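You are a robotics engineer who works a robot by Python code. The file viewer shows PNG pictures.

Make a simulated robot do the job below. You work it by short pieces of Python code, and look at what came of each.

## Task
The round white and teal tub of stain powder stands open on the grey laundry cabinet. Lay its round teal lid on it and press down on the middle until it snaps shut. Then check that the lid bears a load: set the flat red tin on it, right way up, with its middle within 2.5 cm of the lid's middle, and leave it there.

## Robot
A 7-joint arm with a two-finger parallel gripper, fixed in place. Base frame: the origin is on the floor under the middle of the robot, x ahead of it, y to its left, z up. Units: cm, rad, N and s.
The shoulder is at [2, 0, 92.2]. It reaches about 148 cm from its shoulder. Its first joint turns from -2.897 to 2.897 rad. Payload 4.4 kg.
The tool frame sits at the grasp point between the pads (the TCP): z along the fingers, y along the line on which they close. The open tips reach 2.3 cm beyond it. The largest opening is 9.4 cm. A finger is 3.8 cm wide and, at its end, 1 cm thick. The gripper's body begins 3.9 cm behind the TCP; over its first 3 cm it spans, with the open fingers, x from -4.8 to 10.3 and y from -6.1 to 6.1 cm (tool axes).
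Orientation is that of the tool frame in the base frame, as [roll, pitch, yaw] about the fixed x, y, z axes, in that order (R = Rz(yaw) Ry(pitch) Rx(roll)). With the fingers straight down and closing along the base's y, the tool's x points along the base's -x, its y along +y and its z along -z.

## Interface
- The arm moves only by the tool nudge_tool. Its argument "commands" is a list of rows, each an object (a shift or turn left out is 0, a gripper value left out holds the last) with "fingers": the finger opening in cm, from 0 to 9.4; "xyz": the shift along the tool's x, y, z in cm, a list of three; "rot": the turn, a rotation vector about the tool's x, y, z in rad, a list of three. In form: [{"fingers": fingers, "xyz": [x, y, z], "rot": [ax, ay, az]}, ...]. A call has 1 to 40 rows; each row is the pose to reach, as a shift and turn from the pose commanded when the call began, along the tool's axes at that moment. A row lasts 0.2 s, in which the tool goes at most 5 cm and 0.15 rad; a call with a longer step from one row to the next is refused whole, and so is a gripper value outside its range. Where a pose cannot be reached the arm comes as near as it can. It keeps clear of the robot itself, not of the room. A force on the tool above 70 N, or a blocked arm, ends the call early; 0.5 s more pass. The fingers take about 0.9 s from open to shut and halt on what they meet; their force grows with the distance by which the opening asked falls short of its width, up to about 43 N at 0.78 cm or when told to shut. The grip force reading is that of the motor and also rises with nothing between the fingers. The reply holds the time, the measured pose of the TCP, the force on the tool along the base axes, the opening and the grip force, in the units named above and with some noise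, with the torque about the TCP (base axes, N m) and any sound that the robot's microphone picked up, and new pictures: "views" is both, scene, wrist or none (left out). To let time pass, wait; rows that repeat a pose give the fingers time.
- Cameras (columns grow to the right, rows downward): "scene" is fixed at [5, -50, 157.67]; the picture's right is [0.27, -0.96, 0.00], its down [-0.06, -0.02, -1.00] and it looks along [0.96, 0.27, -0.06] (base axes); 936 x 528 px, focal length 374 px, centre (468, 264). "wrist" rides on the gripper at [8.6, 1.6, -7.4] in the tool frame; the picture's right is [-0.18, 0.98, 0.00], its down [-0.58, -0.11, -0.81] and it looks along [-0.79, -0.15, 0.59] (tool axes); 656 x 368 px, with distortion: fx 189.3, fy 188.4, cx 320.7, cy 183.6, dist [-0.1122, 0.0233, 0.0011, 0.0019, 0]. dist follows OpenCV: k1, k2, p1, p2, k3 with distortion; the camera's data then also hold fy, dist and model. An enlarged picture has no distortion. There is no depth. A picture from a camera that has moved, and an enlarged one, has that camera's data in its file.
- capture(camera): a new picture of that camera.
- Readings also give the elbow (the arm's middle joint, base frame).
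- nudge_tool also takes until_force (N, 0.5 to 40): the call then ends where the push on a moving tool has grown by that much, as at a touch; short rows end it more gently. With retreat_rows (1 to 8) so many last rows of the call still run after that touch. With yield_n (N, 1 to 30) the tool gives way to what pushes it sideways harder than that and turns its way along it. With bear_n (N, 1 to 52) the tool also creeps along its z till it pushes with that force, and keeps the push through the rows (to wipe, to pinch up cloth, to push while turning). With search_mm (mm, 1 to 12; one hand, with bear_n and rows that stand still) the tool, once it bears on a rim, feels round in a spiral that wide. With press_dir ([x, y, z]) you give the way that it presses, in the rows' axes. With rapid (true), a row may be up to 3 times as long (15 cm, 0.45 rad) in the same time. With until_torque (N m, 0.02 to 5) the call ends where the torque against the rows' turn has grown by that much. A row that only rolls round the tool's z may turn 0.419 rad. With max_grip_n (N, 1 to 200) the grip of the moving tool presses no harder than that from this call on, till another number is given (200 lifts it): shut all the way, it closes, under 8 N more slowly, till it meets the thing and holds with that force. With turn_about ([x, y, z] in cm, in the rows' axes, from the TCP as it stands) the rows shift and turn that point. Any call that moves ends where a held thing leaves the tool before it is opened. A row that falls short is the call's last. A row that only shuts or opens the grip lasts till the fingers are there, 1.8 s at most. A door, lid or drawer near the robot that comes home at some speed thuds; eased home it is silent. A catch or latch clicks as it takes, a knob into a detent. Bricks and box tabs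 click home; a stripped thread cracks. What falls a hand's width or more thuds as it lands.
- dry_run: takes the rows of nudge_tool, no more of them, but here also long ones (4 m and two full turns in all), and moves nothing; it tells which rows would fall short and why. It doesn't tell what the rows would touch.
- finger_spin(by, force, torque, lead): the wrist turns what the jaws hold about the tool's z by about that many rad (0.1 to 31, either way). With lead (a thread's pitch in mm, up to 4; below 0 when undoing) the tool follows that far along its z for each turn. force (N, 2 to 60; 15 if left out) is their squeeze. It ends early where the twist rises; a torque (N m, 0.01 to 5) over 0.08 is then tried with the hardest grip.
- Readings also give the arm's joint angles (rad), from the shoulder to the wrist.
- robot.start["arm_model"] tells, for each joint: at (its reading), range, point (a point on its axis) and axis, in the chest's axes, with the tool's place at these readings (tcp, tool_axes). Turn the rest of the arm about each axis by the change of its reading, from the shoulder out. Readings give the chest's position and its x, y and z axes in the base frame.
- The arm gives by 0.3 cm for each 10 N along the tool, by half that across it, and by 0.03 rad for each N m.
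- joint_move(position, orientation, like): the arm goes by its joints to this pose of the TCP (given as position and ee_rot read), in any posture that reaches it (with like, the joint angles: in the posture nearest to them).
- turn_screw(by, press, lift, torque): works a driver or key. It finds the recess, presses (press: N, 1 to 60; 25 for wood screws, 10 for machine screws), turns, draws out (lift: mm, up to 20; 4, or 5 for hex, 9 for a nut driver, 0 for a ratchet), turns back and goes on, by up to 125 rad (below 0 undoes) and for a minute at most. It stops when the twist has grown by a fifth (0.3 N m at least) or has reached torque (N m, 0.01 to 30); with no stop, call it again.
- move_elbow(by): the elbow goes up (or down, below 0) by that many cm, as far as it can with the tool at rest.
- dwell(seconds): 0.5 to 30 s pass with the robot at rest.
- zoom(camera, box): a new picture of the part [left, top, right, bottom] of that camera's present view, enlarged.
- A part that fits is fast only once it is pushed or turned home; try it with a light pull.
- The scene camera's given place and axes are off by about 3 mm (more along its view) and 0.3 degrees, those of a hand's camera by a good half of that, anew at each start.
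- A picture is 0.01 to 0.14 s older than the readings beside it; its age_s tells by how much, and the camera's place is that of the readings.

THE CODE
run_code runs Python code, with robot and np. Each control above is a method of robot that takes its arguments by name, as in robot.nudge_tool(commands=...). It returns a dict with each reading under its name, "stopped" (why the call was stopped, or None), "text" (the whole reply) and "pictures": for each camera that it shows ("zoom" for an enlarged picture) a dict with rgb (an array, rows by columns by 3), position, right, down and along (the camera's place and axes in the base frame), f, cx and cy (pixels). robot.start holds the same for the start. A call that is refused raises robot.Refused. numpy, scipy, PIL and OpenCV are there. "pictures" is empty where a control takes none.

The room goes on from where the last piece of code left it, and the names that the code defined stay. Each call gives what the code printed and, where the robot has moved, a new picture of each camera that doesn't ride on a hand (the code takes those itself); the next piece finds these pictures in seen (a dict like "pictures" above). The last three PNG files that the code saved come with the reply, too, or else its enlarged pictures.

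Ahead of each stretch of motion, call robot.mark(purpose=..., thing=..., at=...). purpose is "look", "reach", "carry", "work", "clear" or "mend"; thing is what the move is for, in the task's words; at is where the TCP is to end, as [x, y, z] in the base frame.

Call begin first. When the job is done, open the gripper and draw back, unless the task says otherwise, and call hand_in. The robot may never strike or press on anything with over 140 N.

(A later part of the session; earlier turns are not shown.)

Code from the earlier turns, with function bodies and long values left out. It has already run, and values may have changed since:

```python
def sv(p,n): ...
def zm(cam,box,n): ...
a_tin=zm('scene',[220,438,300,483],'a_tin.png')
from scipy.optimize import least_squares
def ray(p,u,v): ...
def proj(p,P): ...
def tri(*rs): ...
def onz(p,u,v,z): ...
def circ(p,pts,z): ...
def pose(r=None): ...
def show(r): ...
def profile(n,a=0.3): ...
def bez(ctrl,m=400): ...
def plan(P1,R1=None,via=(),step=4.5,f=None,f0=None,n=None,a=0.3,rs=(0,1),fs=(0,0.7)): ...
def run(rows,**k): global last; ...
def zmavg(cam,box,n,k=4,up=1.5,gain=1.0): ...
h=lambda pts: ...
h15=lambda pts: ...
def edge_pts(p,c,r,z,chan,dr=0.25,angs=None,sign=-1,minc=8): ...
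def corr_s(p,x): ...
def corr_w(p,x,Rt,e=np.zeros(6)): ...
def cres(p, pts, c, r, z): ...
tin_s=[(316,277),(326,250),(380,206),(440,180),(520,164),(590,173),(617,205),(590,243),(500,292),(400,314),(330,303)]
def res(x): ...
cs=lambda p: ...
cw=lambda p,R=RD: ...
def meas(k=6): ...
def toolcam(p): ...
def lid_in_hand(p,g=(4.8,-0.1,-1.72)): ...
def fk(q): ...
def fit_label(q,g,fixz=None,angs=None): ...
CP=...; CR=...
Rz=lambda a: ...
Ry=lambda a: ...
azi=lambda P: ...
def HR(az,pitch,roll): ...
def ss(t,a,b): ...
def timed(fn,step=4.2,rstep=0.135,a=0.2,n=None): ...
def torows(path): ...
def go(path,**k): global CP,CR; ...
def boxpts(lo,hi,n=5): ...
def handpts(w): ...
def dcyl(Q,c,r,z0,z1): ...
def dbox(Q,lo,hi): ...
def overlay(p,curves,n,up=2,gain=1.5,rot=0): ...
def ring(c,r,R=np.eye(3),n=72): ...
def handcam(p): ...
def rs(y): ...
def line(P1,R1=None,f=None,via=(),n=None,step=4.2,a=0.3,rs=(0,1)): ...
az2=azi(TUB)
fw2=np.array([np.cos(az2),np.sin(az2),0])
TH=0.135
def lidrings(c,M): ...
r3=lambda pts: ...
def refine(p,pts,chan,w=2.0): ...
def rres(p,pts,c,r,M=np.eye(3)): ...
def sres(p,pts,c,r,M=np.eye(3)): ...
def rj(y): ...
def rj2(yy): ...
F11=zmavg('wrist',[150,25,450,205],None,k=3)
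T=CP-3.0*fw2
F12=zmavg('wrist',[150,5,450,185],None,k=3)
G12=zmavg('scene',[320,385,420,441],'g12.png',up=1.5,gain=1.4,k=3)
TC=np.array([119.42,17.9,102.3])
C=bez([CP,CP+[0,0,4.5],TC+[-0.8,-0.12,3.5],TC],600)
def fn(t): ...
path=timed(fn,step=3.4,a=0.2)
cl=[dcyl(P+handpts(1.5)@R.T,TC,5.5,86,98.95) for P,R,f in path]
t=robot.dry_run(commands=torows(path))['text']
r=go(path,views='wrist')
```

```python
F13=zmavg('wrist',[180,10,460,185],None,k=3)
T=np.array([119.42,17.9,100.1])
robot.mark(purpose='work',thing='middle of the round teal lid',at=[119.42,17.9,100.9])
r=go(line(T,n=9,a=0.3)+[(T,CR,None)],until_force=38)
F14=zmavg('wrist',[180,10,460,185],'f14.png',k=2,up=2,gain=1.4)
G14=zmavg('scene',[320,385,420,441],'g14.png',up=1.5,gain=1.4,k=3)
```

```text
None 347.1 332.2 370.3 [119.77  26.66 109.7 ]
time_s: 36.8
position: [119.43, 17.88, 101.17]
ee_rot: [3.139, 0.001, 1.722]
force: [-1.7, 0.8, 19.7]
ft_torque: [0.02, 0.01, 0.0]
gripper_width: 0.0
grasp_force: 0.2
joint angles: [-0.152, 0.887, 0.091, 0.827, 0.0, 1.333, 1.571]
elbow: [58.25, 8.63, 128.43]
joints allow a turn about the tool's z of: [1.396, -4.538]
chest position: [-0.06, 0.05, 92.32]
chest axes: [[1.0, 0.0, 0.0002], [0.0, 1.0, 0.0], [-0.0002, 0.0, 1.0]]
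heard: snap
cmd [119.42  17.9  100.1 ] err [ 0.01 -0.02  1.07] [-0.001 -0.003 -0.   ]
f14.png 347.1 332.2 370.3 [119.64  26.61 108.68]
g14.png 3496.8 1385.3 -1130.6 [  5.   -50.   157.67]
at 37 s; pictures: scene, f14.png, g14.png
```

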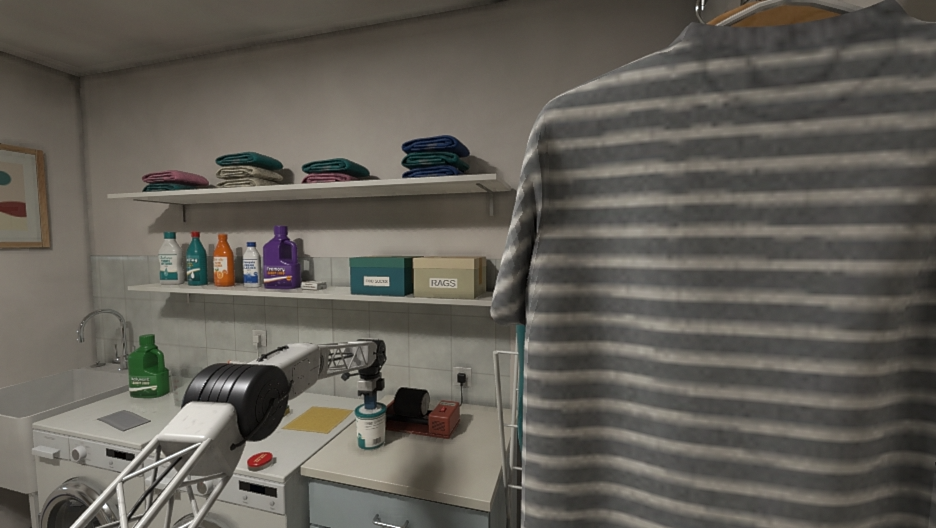

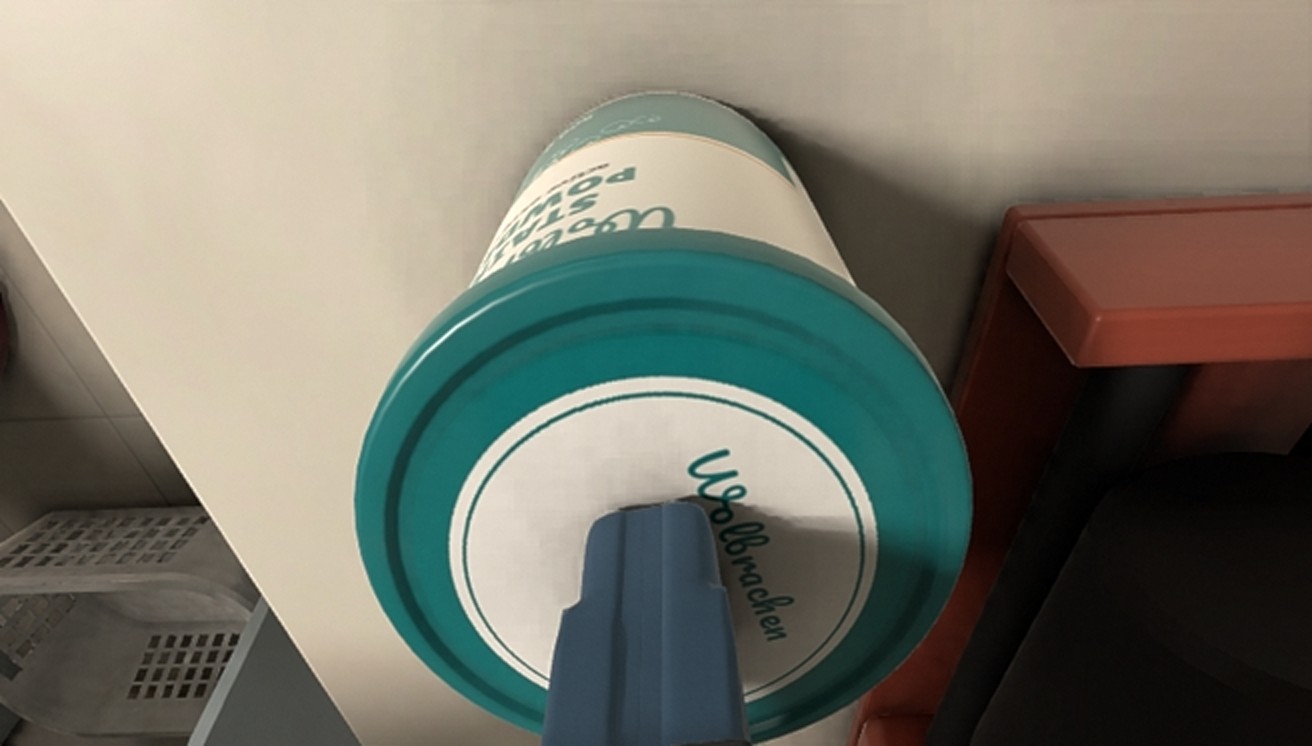

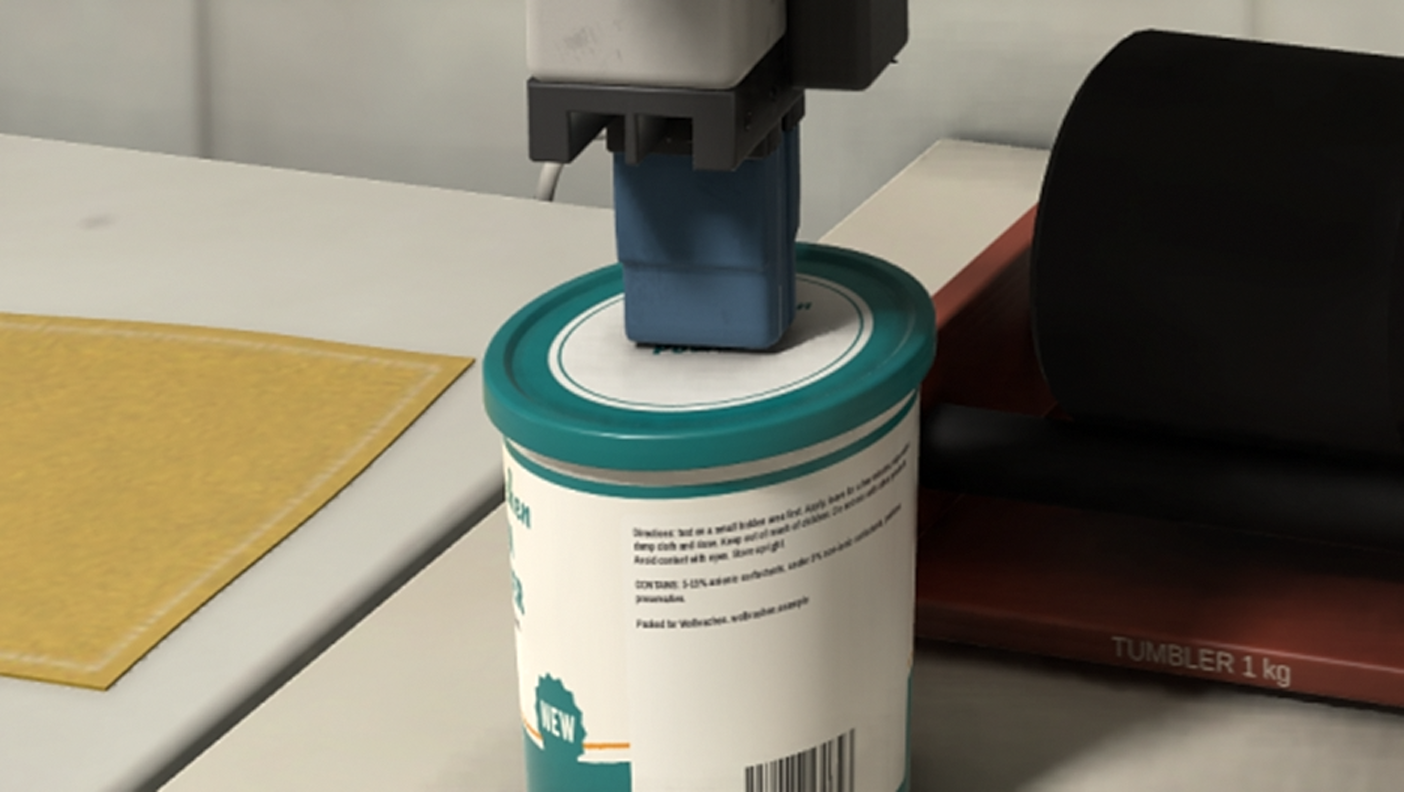

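```python
A2=zmavg('scene',[220,438,300,483],None,k=2)
print('tin',circ(cs(a_tin),tin_s,87.28),[ (z,circ(cs(a_tin),[(325,366),(355,386),(400,391),(450,385),(520,363),(570,337),(605,308)],z)) for z in (84.8,85.0)], np.abs(A2['rgb']-a_tin['rgb'])[150:400,300:640].mean())
TG=np.array([100.1,47.3,88.05])
path=line(TG,via=[CP+[0,0,9],CP+[-3,5,8],TG+[1,-1.5,17],TG+[0,0,9],TG+[0,0,5]],step=3.8,a=0.3)
path=[(P,R,(9.4 if P[2]>102.3 or i>5 else None)) for i,(P,R,f) in enumerate(path)]
for P,R,f in path:
    Q=P+handpts(9.4)@R.T; print(P,f,round(dcyl(Q,TC,5.5,86,98.85),2),round(dcyl(Q,TG,3.65,85,87.3),2))
t=robot.dry_run(commands=torows(path))['text']; print(t)
assert 'every row' in t and min(dcyl(P+handpts(9.4)@R.T,TG,3.65,85,87.3) for P,R,f in path)>0.9
robot.mark(purpose='reach',thing='flat red tin',at=TG.tolist())
r=go(path)
F15=zmavg('wrist',[180,50,480,220],'f15.png',k=2,up=2,gain=1.4)
G15=zmavg('scene',[320,385,420,441],'g15.png',up=1.5,gain=1.4,k=3)
A15=zmavg('scene',[210,425,310,481],'a15.png',up=1.5,gain=1.4,k=2)
```

```text
None 4371.0 2901.6 -2035.0 [  5.   -50.   157.67]
tin (array([100.14,  47.33,   3.62]), 0.045) [(84.8, (array([100.64,  47.76,   3.68]), 0.017)), (85.0, (array([100.38,  47.5 ,   3.67]), 0.017))] 32.12127843137255
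[119.42   17.9   100.192] None -0.8 27.99
[119.412  17.914 100.796] None -0.35 28.39
[119.312  18.076 102.256] None 1.11 29.27
[118.712  19.027 104.391] 9.4 3.24 30.1
[117.173  21.421 105.829] 9.4 4.68 28.64
[115.227  24.414 106.198] 9.4 5.05 26.05
[113.246  27.442 105.988] 9.4 5.67 23.28
[111.278  30.437 105.434] 9.4 7.56 20.51
[109.334  33.386 104.612] 9.4 10.16 17.85
[107.424  36.276 103.539] 9.4 13.11 15.36
[105.566  39.081 102.189] 9.4 15.1 13.05
[103.792  41.754 100.501] 9.4 17.32 10.94
[102.176  44.185  98.356] 9.4 19.59 8.76
[100.898  46.104  95.615] 9.4 21.58 6.03
[100.257  47.065  92.622] 9.4 22.72 3.16
[100.113  47.281  90.202] 9.4 22.97 1.2
[100.1    47.3    88.736] 9.4 23.0 1.05
[100.1    47.3    88.139] 9.4 23.0 1.05
[100.1   47.3   88.05] 9.4 23.0 1.05
every row is in reach
time_s: 40.9
position: [100.07, 47.17, 87.96]
ee_rot: [3.141, 0.002, 1.722]
force: [0.9, -0.3, -0.2]
ft_torque: [-0.01, -0.01, 0.0]
gripper_width: 9.39
grasp_force: 0.1
joint angles: [-0.45, 0.705, 0.265, 1.131, -0.002, 1.038, 1.869]
elbow: [49.43, 22.72, 133.04]
joints allow a turn about the tool's z of: [1.047, -4.887]
chest position: [-0.04, 0.05, 92.32]
chest axes: [[1.0, 0.0, 0.0], [0.0, 1.0, 0.0], [0.0, 0.0, 1.0]]
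cmd [100.1   47.3   88.05] err [-0.03 -0.13 -0.09] [-0.002 -0.001 -0.   ]
f15.png 366.3 308.4 295.6 [100.33  56.1   95.42]
g15.png 3496.8 1385.3 -1130.6 [  5.   -50.   157.67]
a15.png 3496.8 2414.9 -1505.0 [  5.   -50.   157.67]
at 41 s; pictures: scene, f15.png, g15.png, a15.png
```

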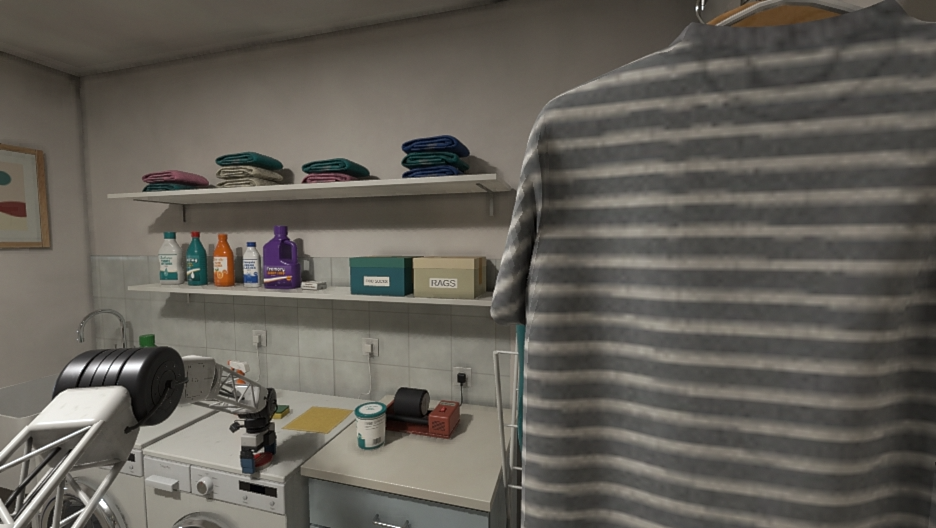

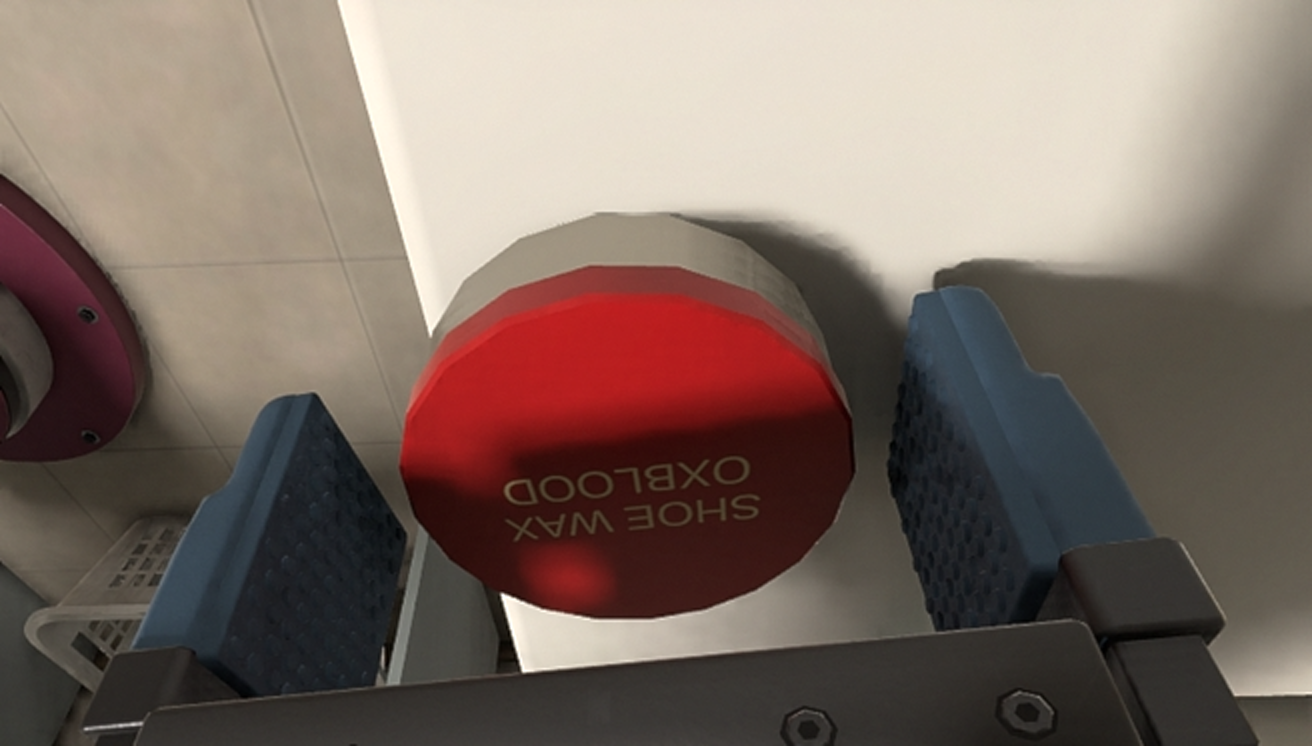

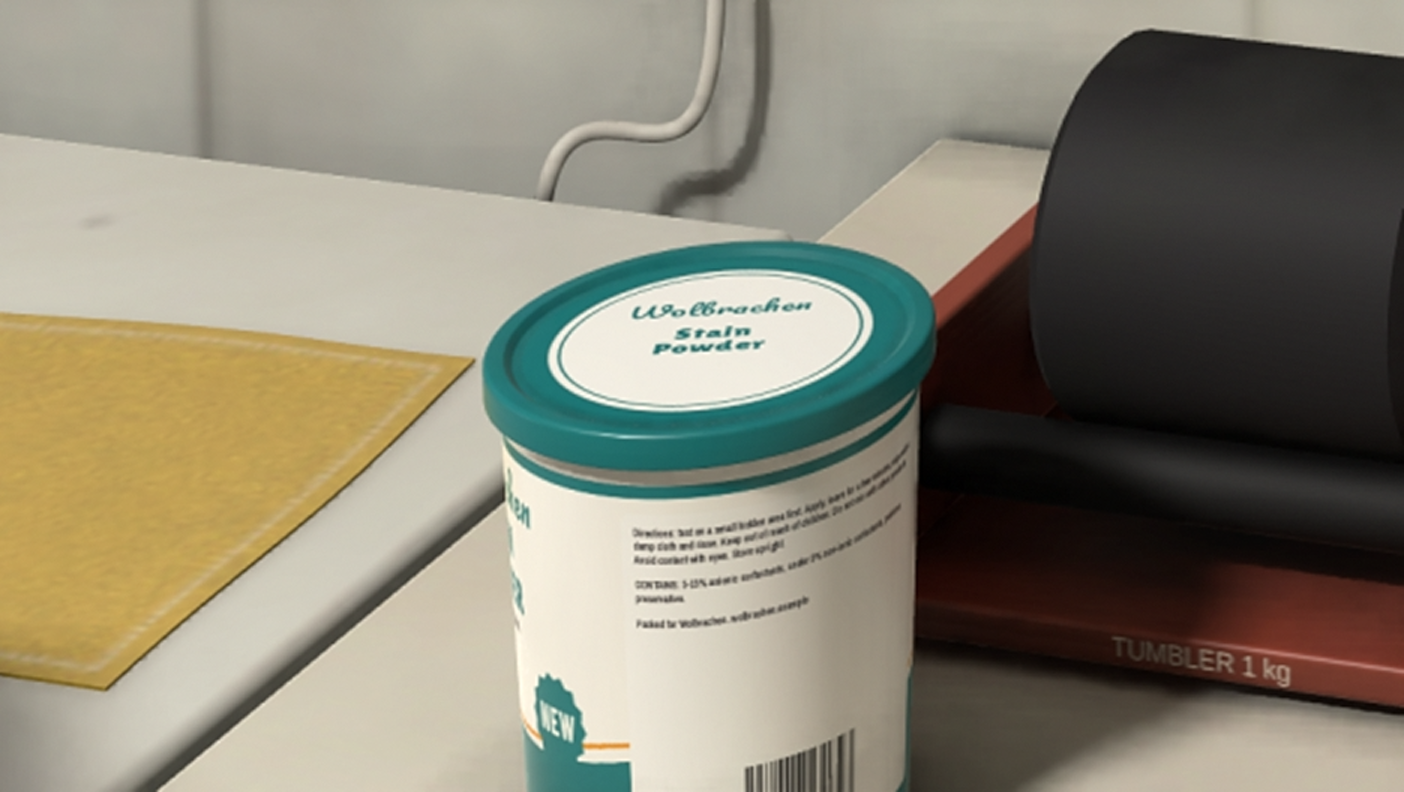

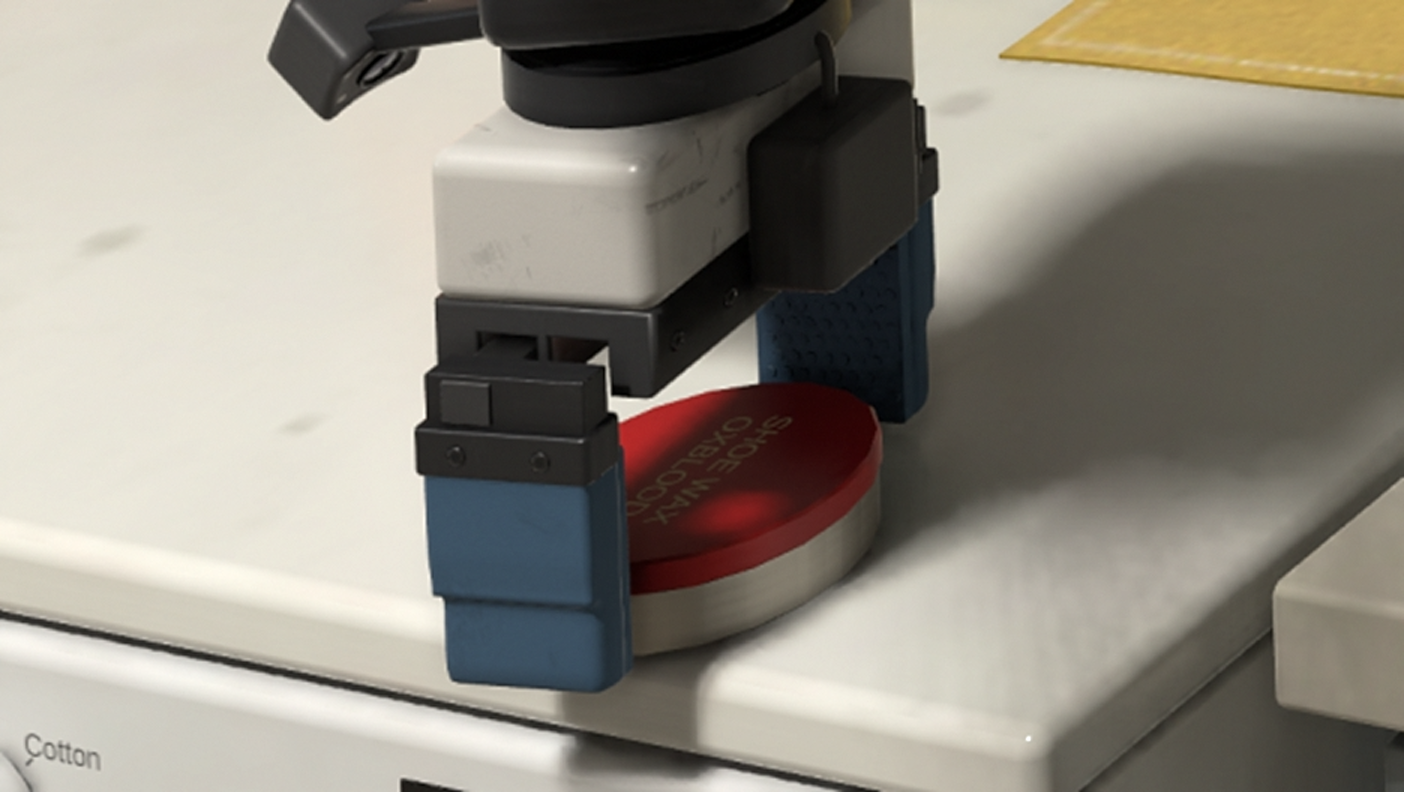

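```python
q=toolcam(F15)
tp=h([(401,466),(421,396),(520,310),(640,294),(760,321),(845,417),(854,475),(806,557),(705,608),(600,616),(503,594),(429,542)]); bt=h([(463,284),(521,238),(596,213),(672,213),(743,241),(797,287)])
s=least_squares(lambda y:np.r_[cres(q,tp,y[:2],3.65,y[2]),cres(q,bt,y[:2],3.65,y[3])],[0,0,-0.7,-2.8]); print('tin in hand',s.x,np.std(s.fun))
r=go([(CP,CR,0.0)],max_grip_n=20)
assert 6.8<r['gripper_width']<7.5 and r['grasp_force']>10
TP=np.array([119.42,17.9,102.6])
path=line(TP,via=[CP+[0,0,10],CP+[1,-1.5,20],TP+[-5,8,6],TP+[0,0,5]],step=3.6,a=0.33)
tinp=np.vstack([ring([0,0,2.85],3.7),handpts(7.3)])
cl=[dcyl(P+tinp@R.T,TC,5.5,86,98.85) for P,R,f in path]; print(np.round(cl,1))
t=robot.dry_run(commands=torows(path))['text']; print(t)
assert 'every row' in t and min(cl)>0.8
robot.mark(purpose='carry',thing='flat red tin',at=[119.42,17.9,101.6])
r=go(path)
F16=zmavg('wrist',[170,30,480,210],'f16.png',k=2,up=2,gain=1.4)
G16=zmavg('scene',[320,385,420,441],'g16.png',up=1.5,gain=1.4,k=2)
```

```text
tin in hand [ 0.123  0.138 -0.959 -3.002] 1.0414968059703995
time_s: 42.7
position: [100.08, 47.18, 87.98]
ee_rot: [3.139, 0.002, 1.722]
force: [-0.3, 0.0, -0.5]
mean force: [0.09, 0.0, 0.16]
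ft_torque: [0.01, 0.02, 0.02]
gripper_width: 7.04
grasp_force: 16.5
joint angles: [-0.45, 0.705, 0.265, 1.131, -0.002, 1.038, 1.869]
elbow: [49.43, 22.72, 133.04]
joints allow a turn about the tool's z of: [1.047, -4.887]
chest position: [-0.04, 0.05, 92.32]
chest axes: [[1.0, 0.0, 0.0], [0.0, 1.0, 0.0], [0.0, 0.0, 1.0]]
cmd [100.1   47.3   88.05] err [-0.02 -0.12 -0.07] [-0.002 -0.003 -0.   ]
[23.  23.  23.  22.8 22.3 21.2 19.7 17.9 16.  13.2 10.2  7.5  5.6  5.1  4.6  3.7  2.4  1.4  1.   0.9]
every row is in reach
time_s: 47.1
position: [119.35, 17.73, 102.51]
ee_rot: [3.141, -0.002, 1.724]
force: [-0.1, -0.6, -1.9]
ft_torque: [-0.01, -0.01, -0.01]
gripper_width: 7.04
grasp_force: 17.1
joint angles: [-0.152, 0.874, 0.11, 0.801, 0.0, 1.358, 1.571]
elbow: [57.9, 8.41, 128.66]
joints allow a turn about the tool's z of: [1.396, -4.538]
chest position: [-0.04, 0.05, 92.32]
chest axes: [[1.0, 0.0, 0.0], [0.0, 1.0, 0.0], [0.0, 0.0, 1.0]]
cmd [119.42  17.9  102.6 ] err [-0.07 -0.17 -0.09] [ 0.002 -0.     0.002]
f16.png 342.2 321.3 321.4 [119.79  26.52 109.89]
g16.png 3496.8 1385.3 -1130.6 [  5.   -50.   157.67]
at 47 s; pictures: scene, f16.png, g16.png
```

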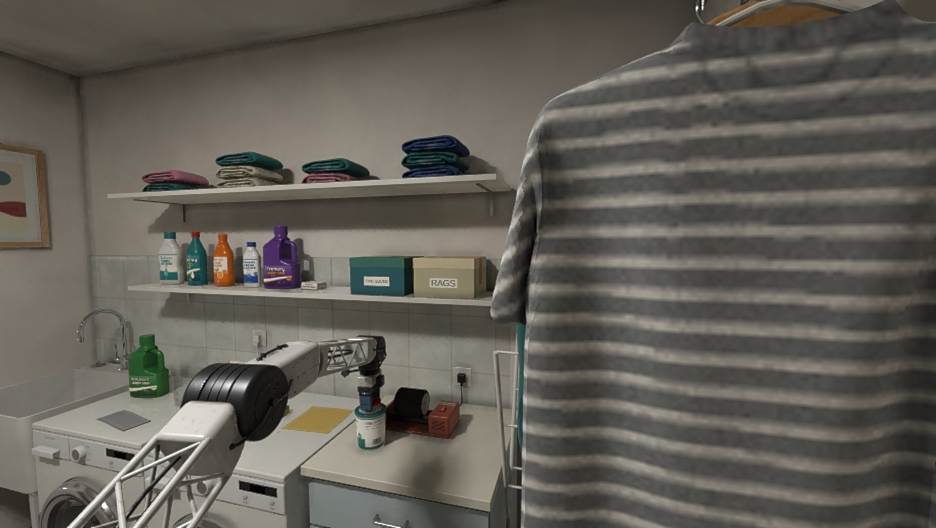

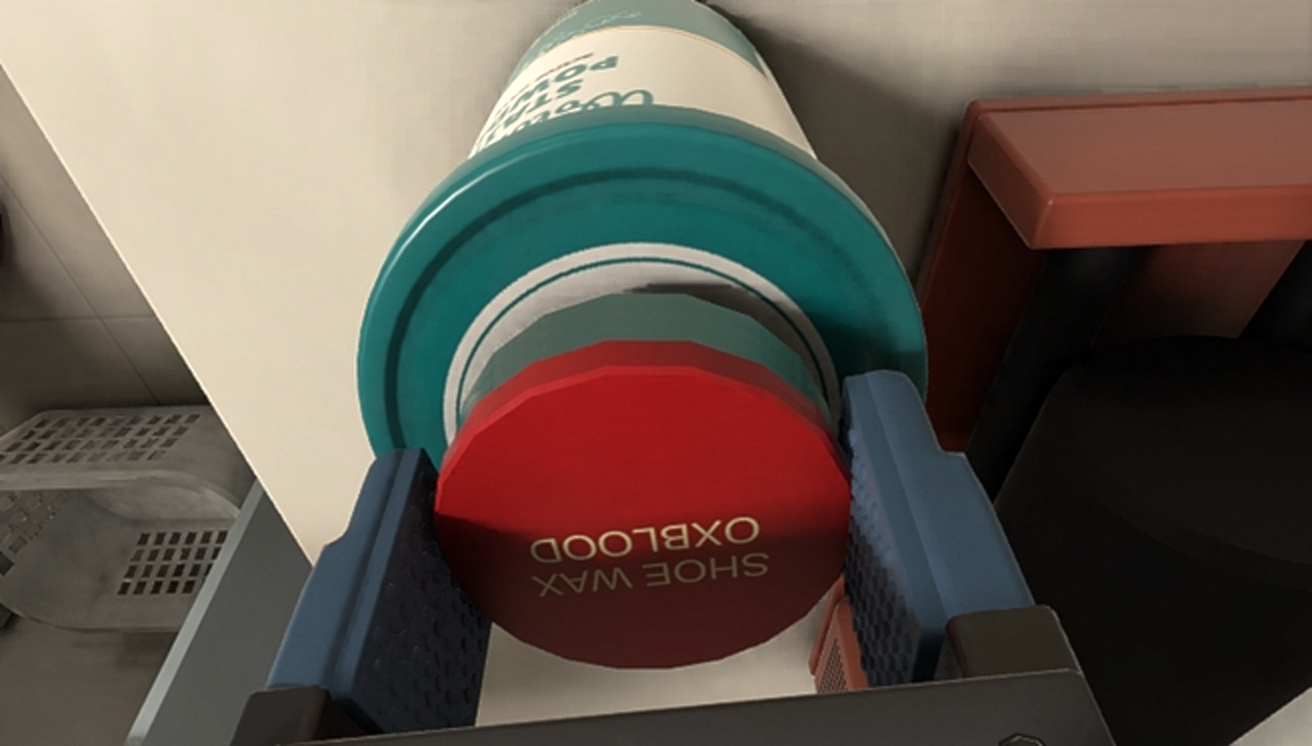

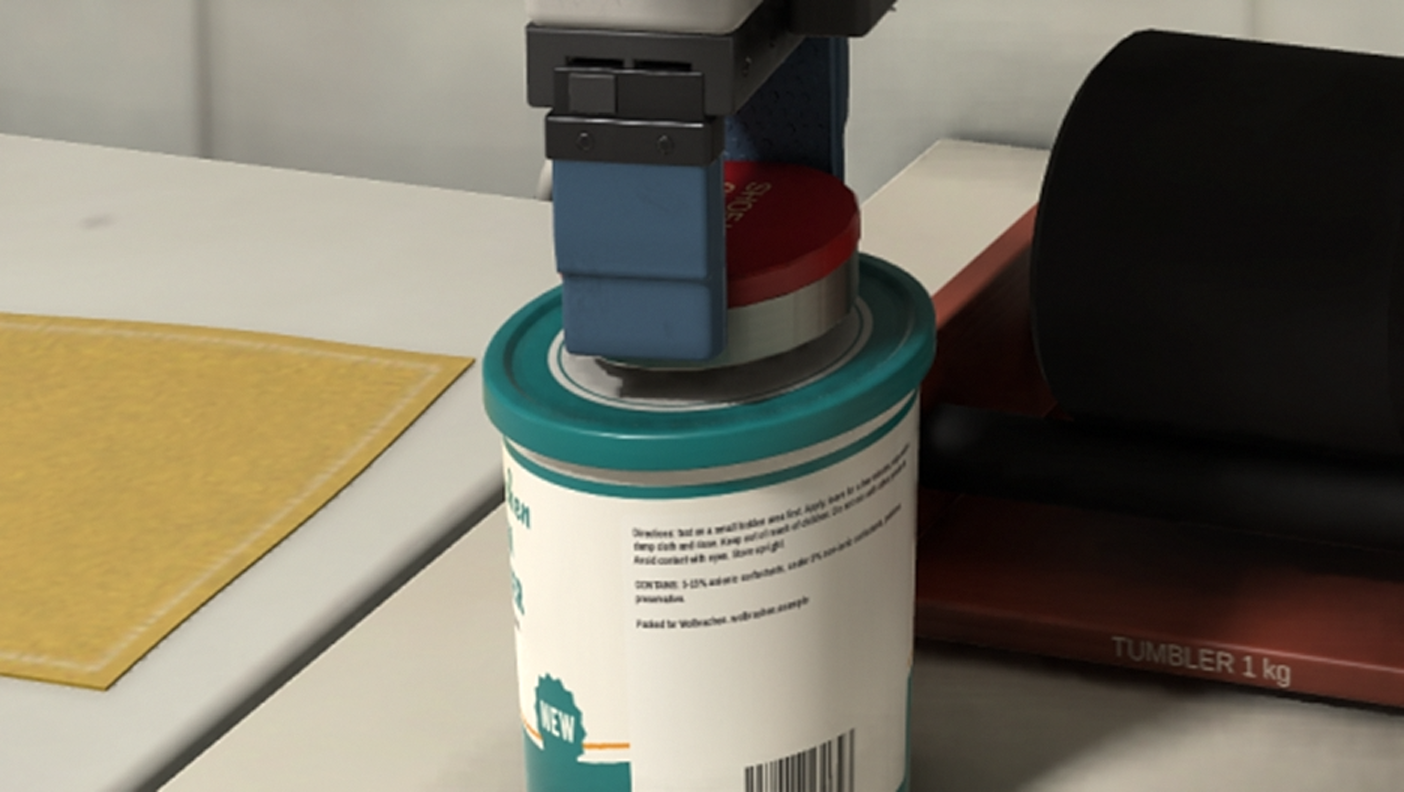

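```python
T=np.array([119.42,18.0,101.5])
robot.mark(purpose='carry',thing='flat red tin',at=[119.42,18.0,101.7])
r=go(line(T,n=5,a=0.3)+[(T,CR,None)],until_force=3.5)
G17=zmavg('scene',[320,385,420,441],'g17.png',up=1.5,gain=1.4,k=2)
```

```text
time_s: 48.5
position: [119.46, 17.95, 101.89]
ee_rot: [3.139, -0.002, 1.724]
force: [0.4, 0.0, 0.0]
ft_torque: [0.04, -0.03, 0.01]
gripper_width: 7.04
grasp_force: 16.9
joint angles: [-0.152, 0.874, 0.113, 0.805, 0.0, 1.347, 1.571]
elbow: [58.22, 8.87, 128.45]
joints allow a turn about the tool's z of: [1.396, -4.538]
chest position: [-0.04, 0.05, 92.32]
chest axes: [[1.0, 0.0, 0.0], [0.0, 1.0, 0.0], [0.0, 0.0, 1.0]]
stopped in row 4: the force on the tool changed by as much as was asked; the commanded pose now lies on the row's line, as far along as the tool got
STOPPED stopped in row 4: the force on the tool changed by as much as was asked; the commanded pose now lies on the row's line, as far along as the tool got
cmd [119.46  17.95 101.89] err [0. 0. 0.] [0. 0. 0.]
g17.png 3496.8 1385.3 -1130.6 [  5.   -50.   157.67]
at 48 s; pictures: scene, g17.png
```

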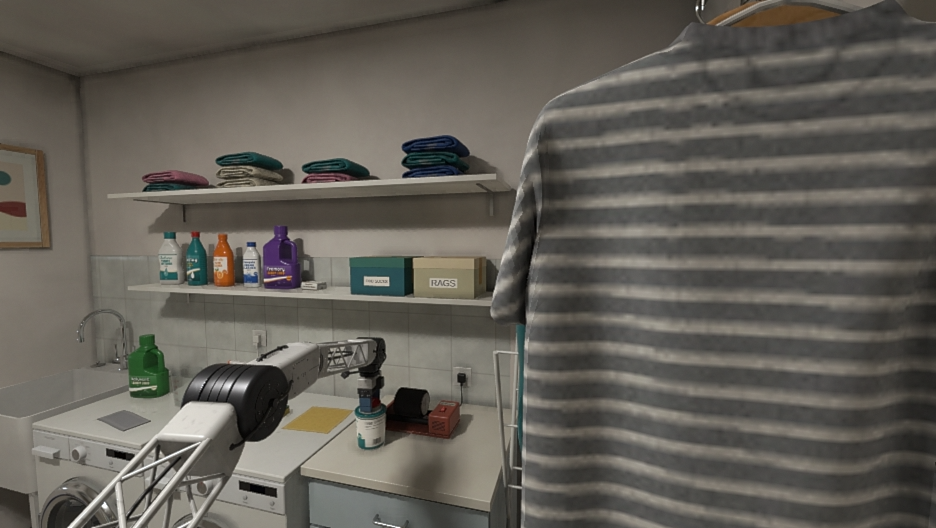

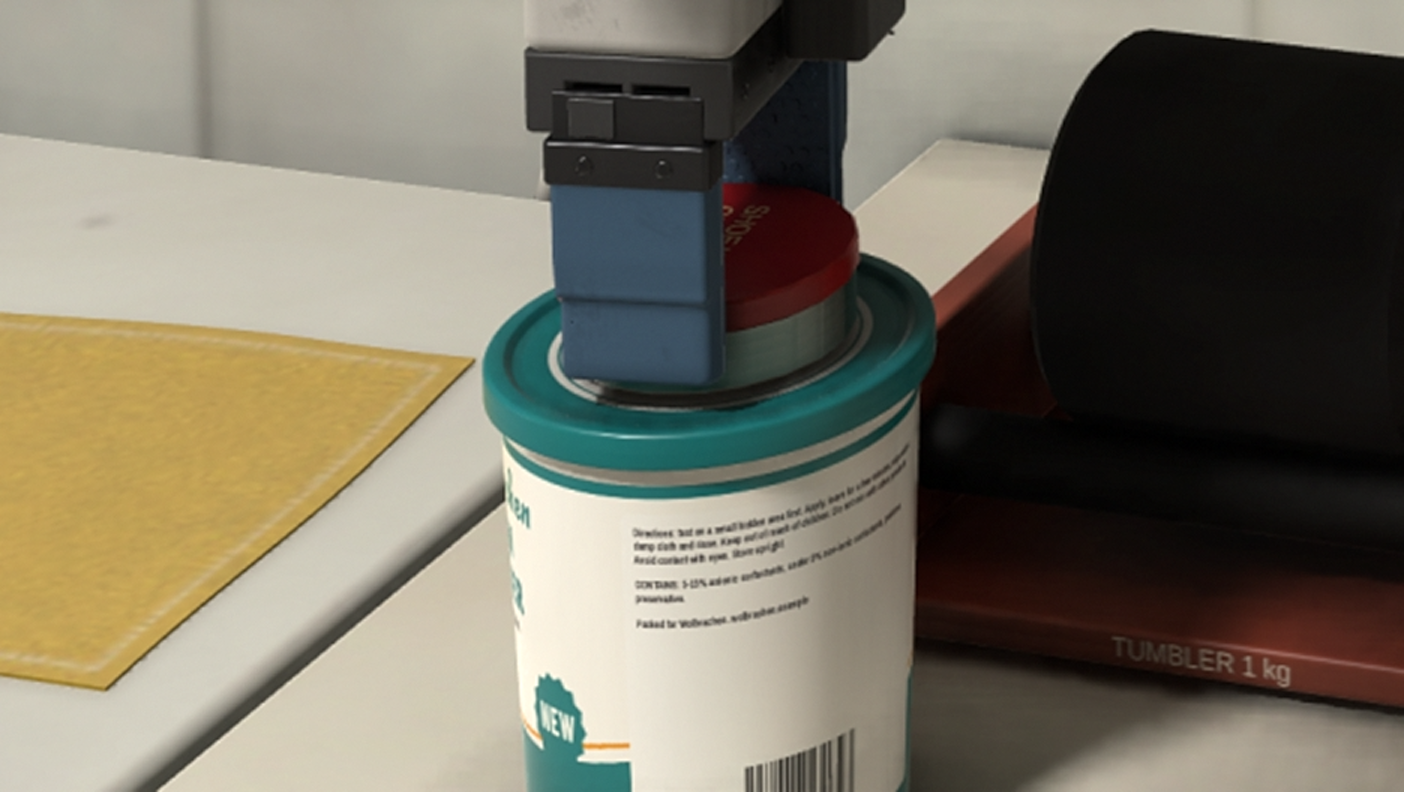

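```python
E=np.array([105.0,15.8,112.0])
robot.mark(purpose='clear',thing='flat red tin',at=E.tolist())
path=[(CP,CR,9.4)]+line(E,via=[CP+[0,0,6],CP+[0,0,9]],step=3.0,a=0.4)
print([round(dcyl(P+handpts(9.4)@R.T,TC,3.7,98.8,101.0),2) for P,R,f in path])
assert min(dcyl(P+handpts(9.4)@R.T,TC,3.7,98.8,101.0) for P,R,f in path)>0.8
r=go(path)
G18=zmavg('scene',[320,385,420,441],'g18.png',up=1.5,gain=1.4,k=3)
w=robot.capture(camera='wrist')['pictures']['wrist']; sv(w,'w18.png')
```

```text
[np.float64(0.95), np.float64(0.95), np.float64(0.95), np.float64(1.32), np.float64(3.3), np.float64(5.57), np.float64(6.97), np.float64(7.75), np.float64(8.25), np.float64(8.99), np.float64(9.72), np.float64(10.07), np.float64(10.13)]
time_s: 51.8
position: [104.96, 15.98, 112.11]
ee_rot: [3.139, -0.002, 1.724]
force: [1.0, -0.2, -0.3]
ft_torque: [-0.01, -0.04, 0.03]
gripper_width: 9.42
grasp_force: 0.2
joint angles: [-0.154, 0.527, 0.201, 1.143, 0.0, 1.269, 1.571]
elbow: [44.72, 6.79, 143.24]
joints allow a turn about the tool's z of: [1.396, -4.538]
chest position: [-0.04, 0.05, 92.32]
chest axes: [[1.0, 0.0, 0.0], [0.0, 1.0, 0.0], [0.0, 0.0, 1.0]]
cmd [105.   15.8 112. ] err [-0.04  0.18  0.11] [0. 0. 0.]
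g18.png 3496.8 1385.3 -1130.6 [  5.   -50.   157.67]
at 52 s; pictures: scene, g18.png, w18.png
```

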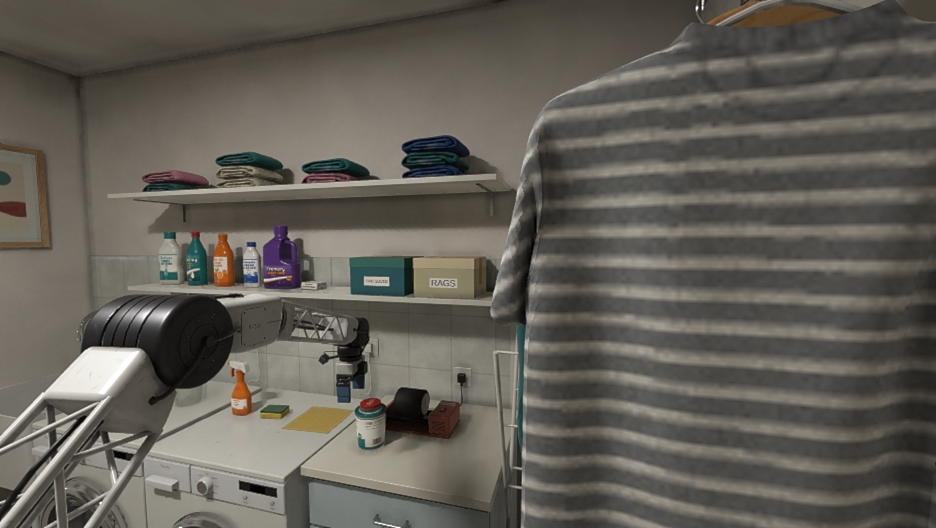

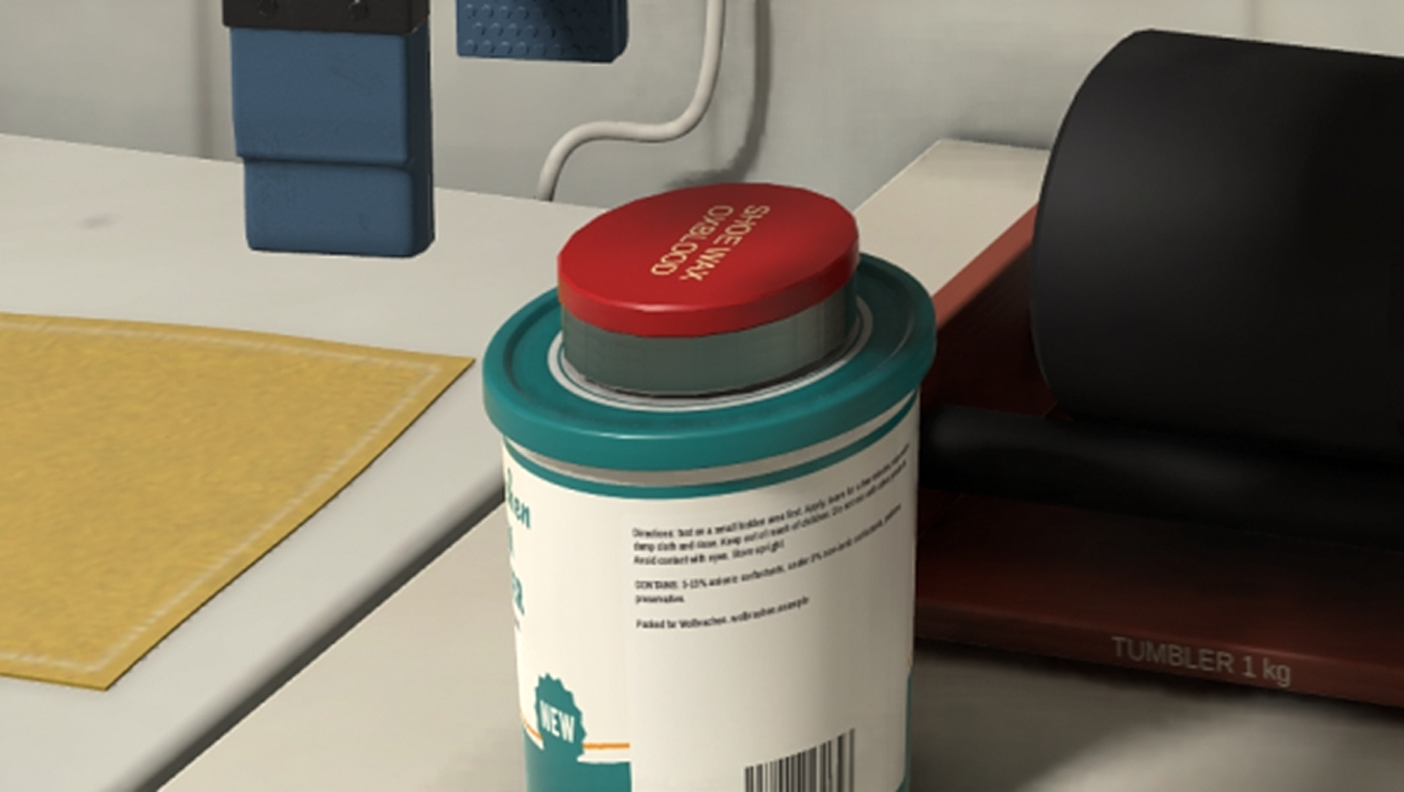

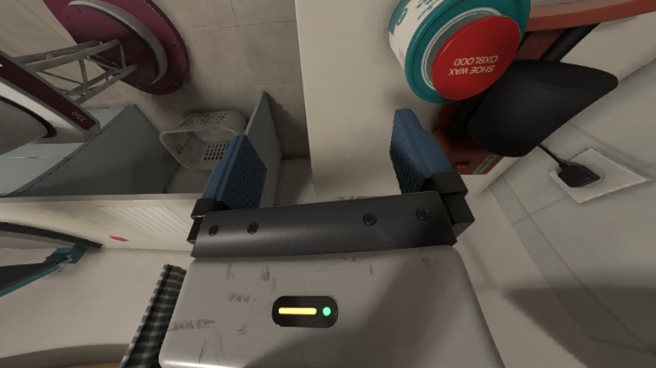

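```python
lc=fit_label(cs(G15),(119.45,17.9,98.62),98.62)[0]
tc=circ(cs(G18),h15([(566,356),(590,382),(640,395),(690,397),(750,389),(805,370),(843,341)]),98.76)
print(lc,tc,np.linalg.norm(tc[0][:2]-lc[:2]))
Z=zmavg('scene',[230,370,510,528],'final.png',k=1,up=1.5,gain=1.2)
```

```text
[119.481  17.953  98.62 ] (array([119.43,  17.93,   3.48]), 0.025) 0.055735056515169946
final.png 1248.4 795.5 -354.2 [  5.   -50.   157.67]
at 52 s; pictures: final.png
```

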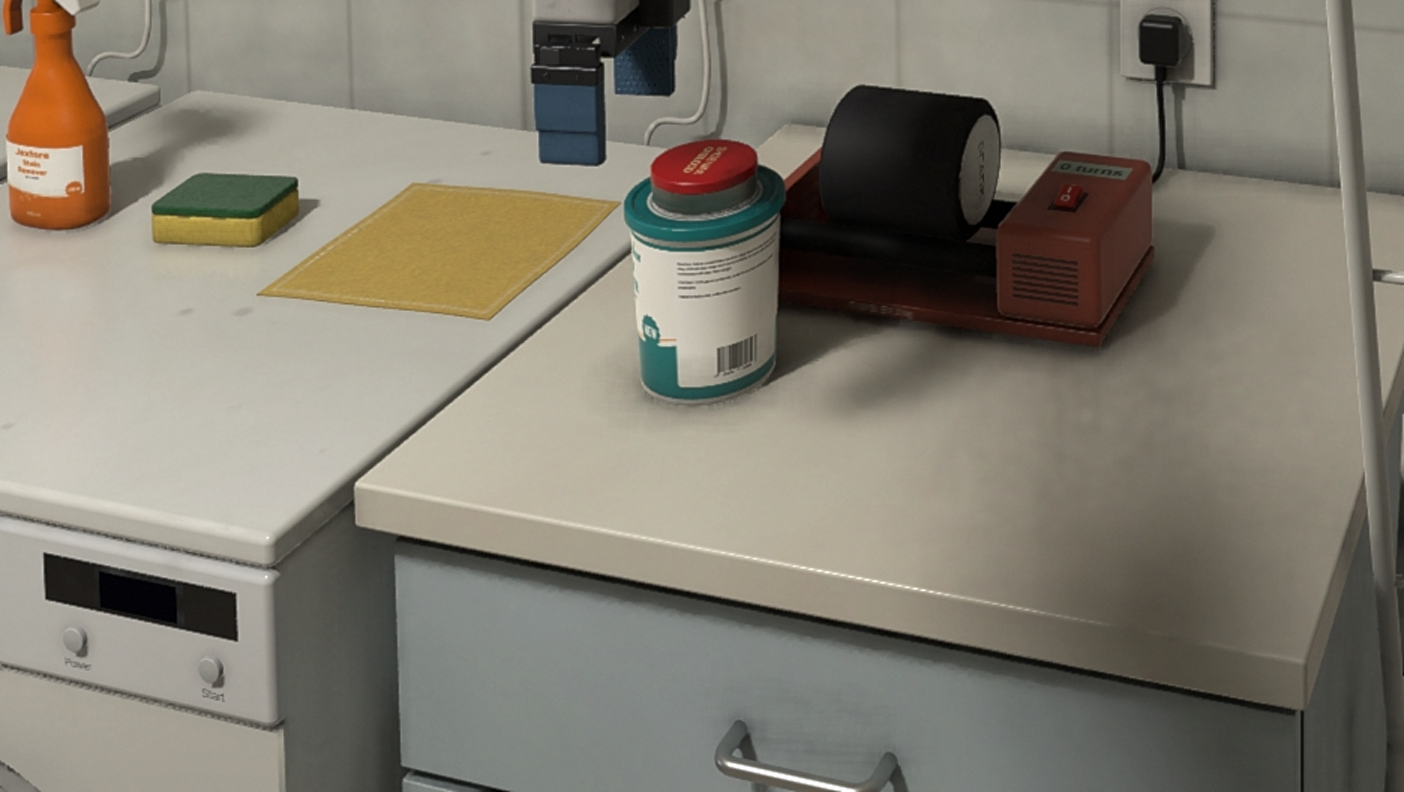

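Request:
hand_in()

```text
Handed in.
```

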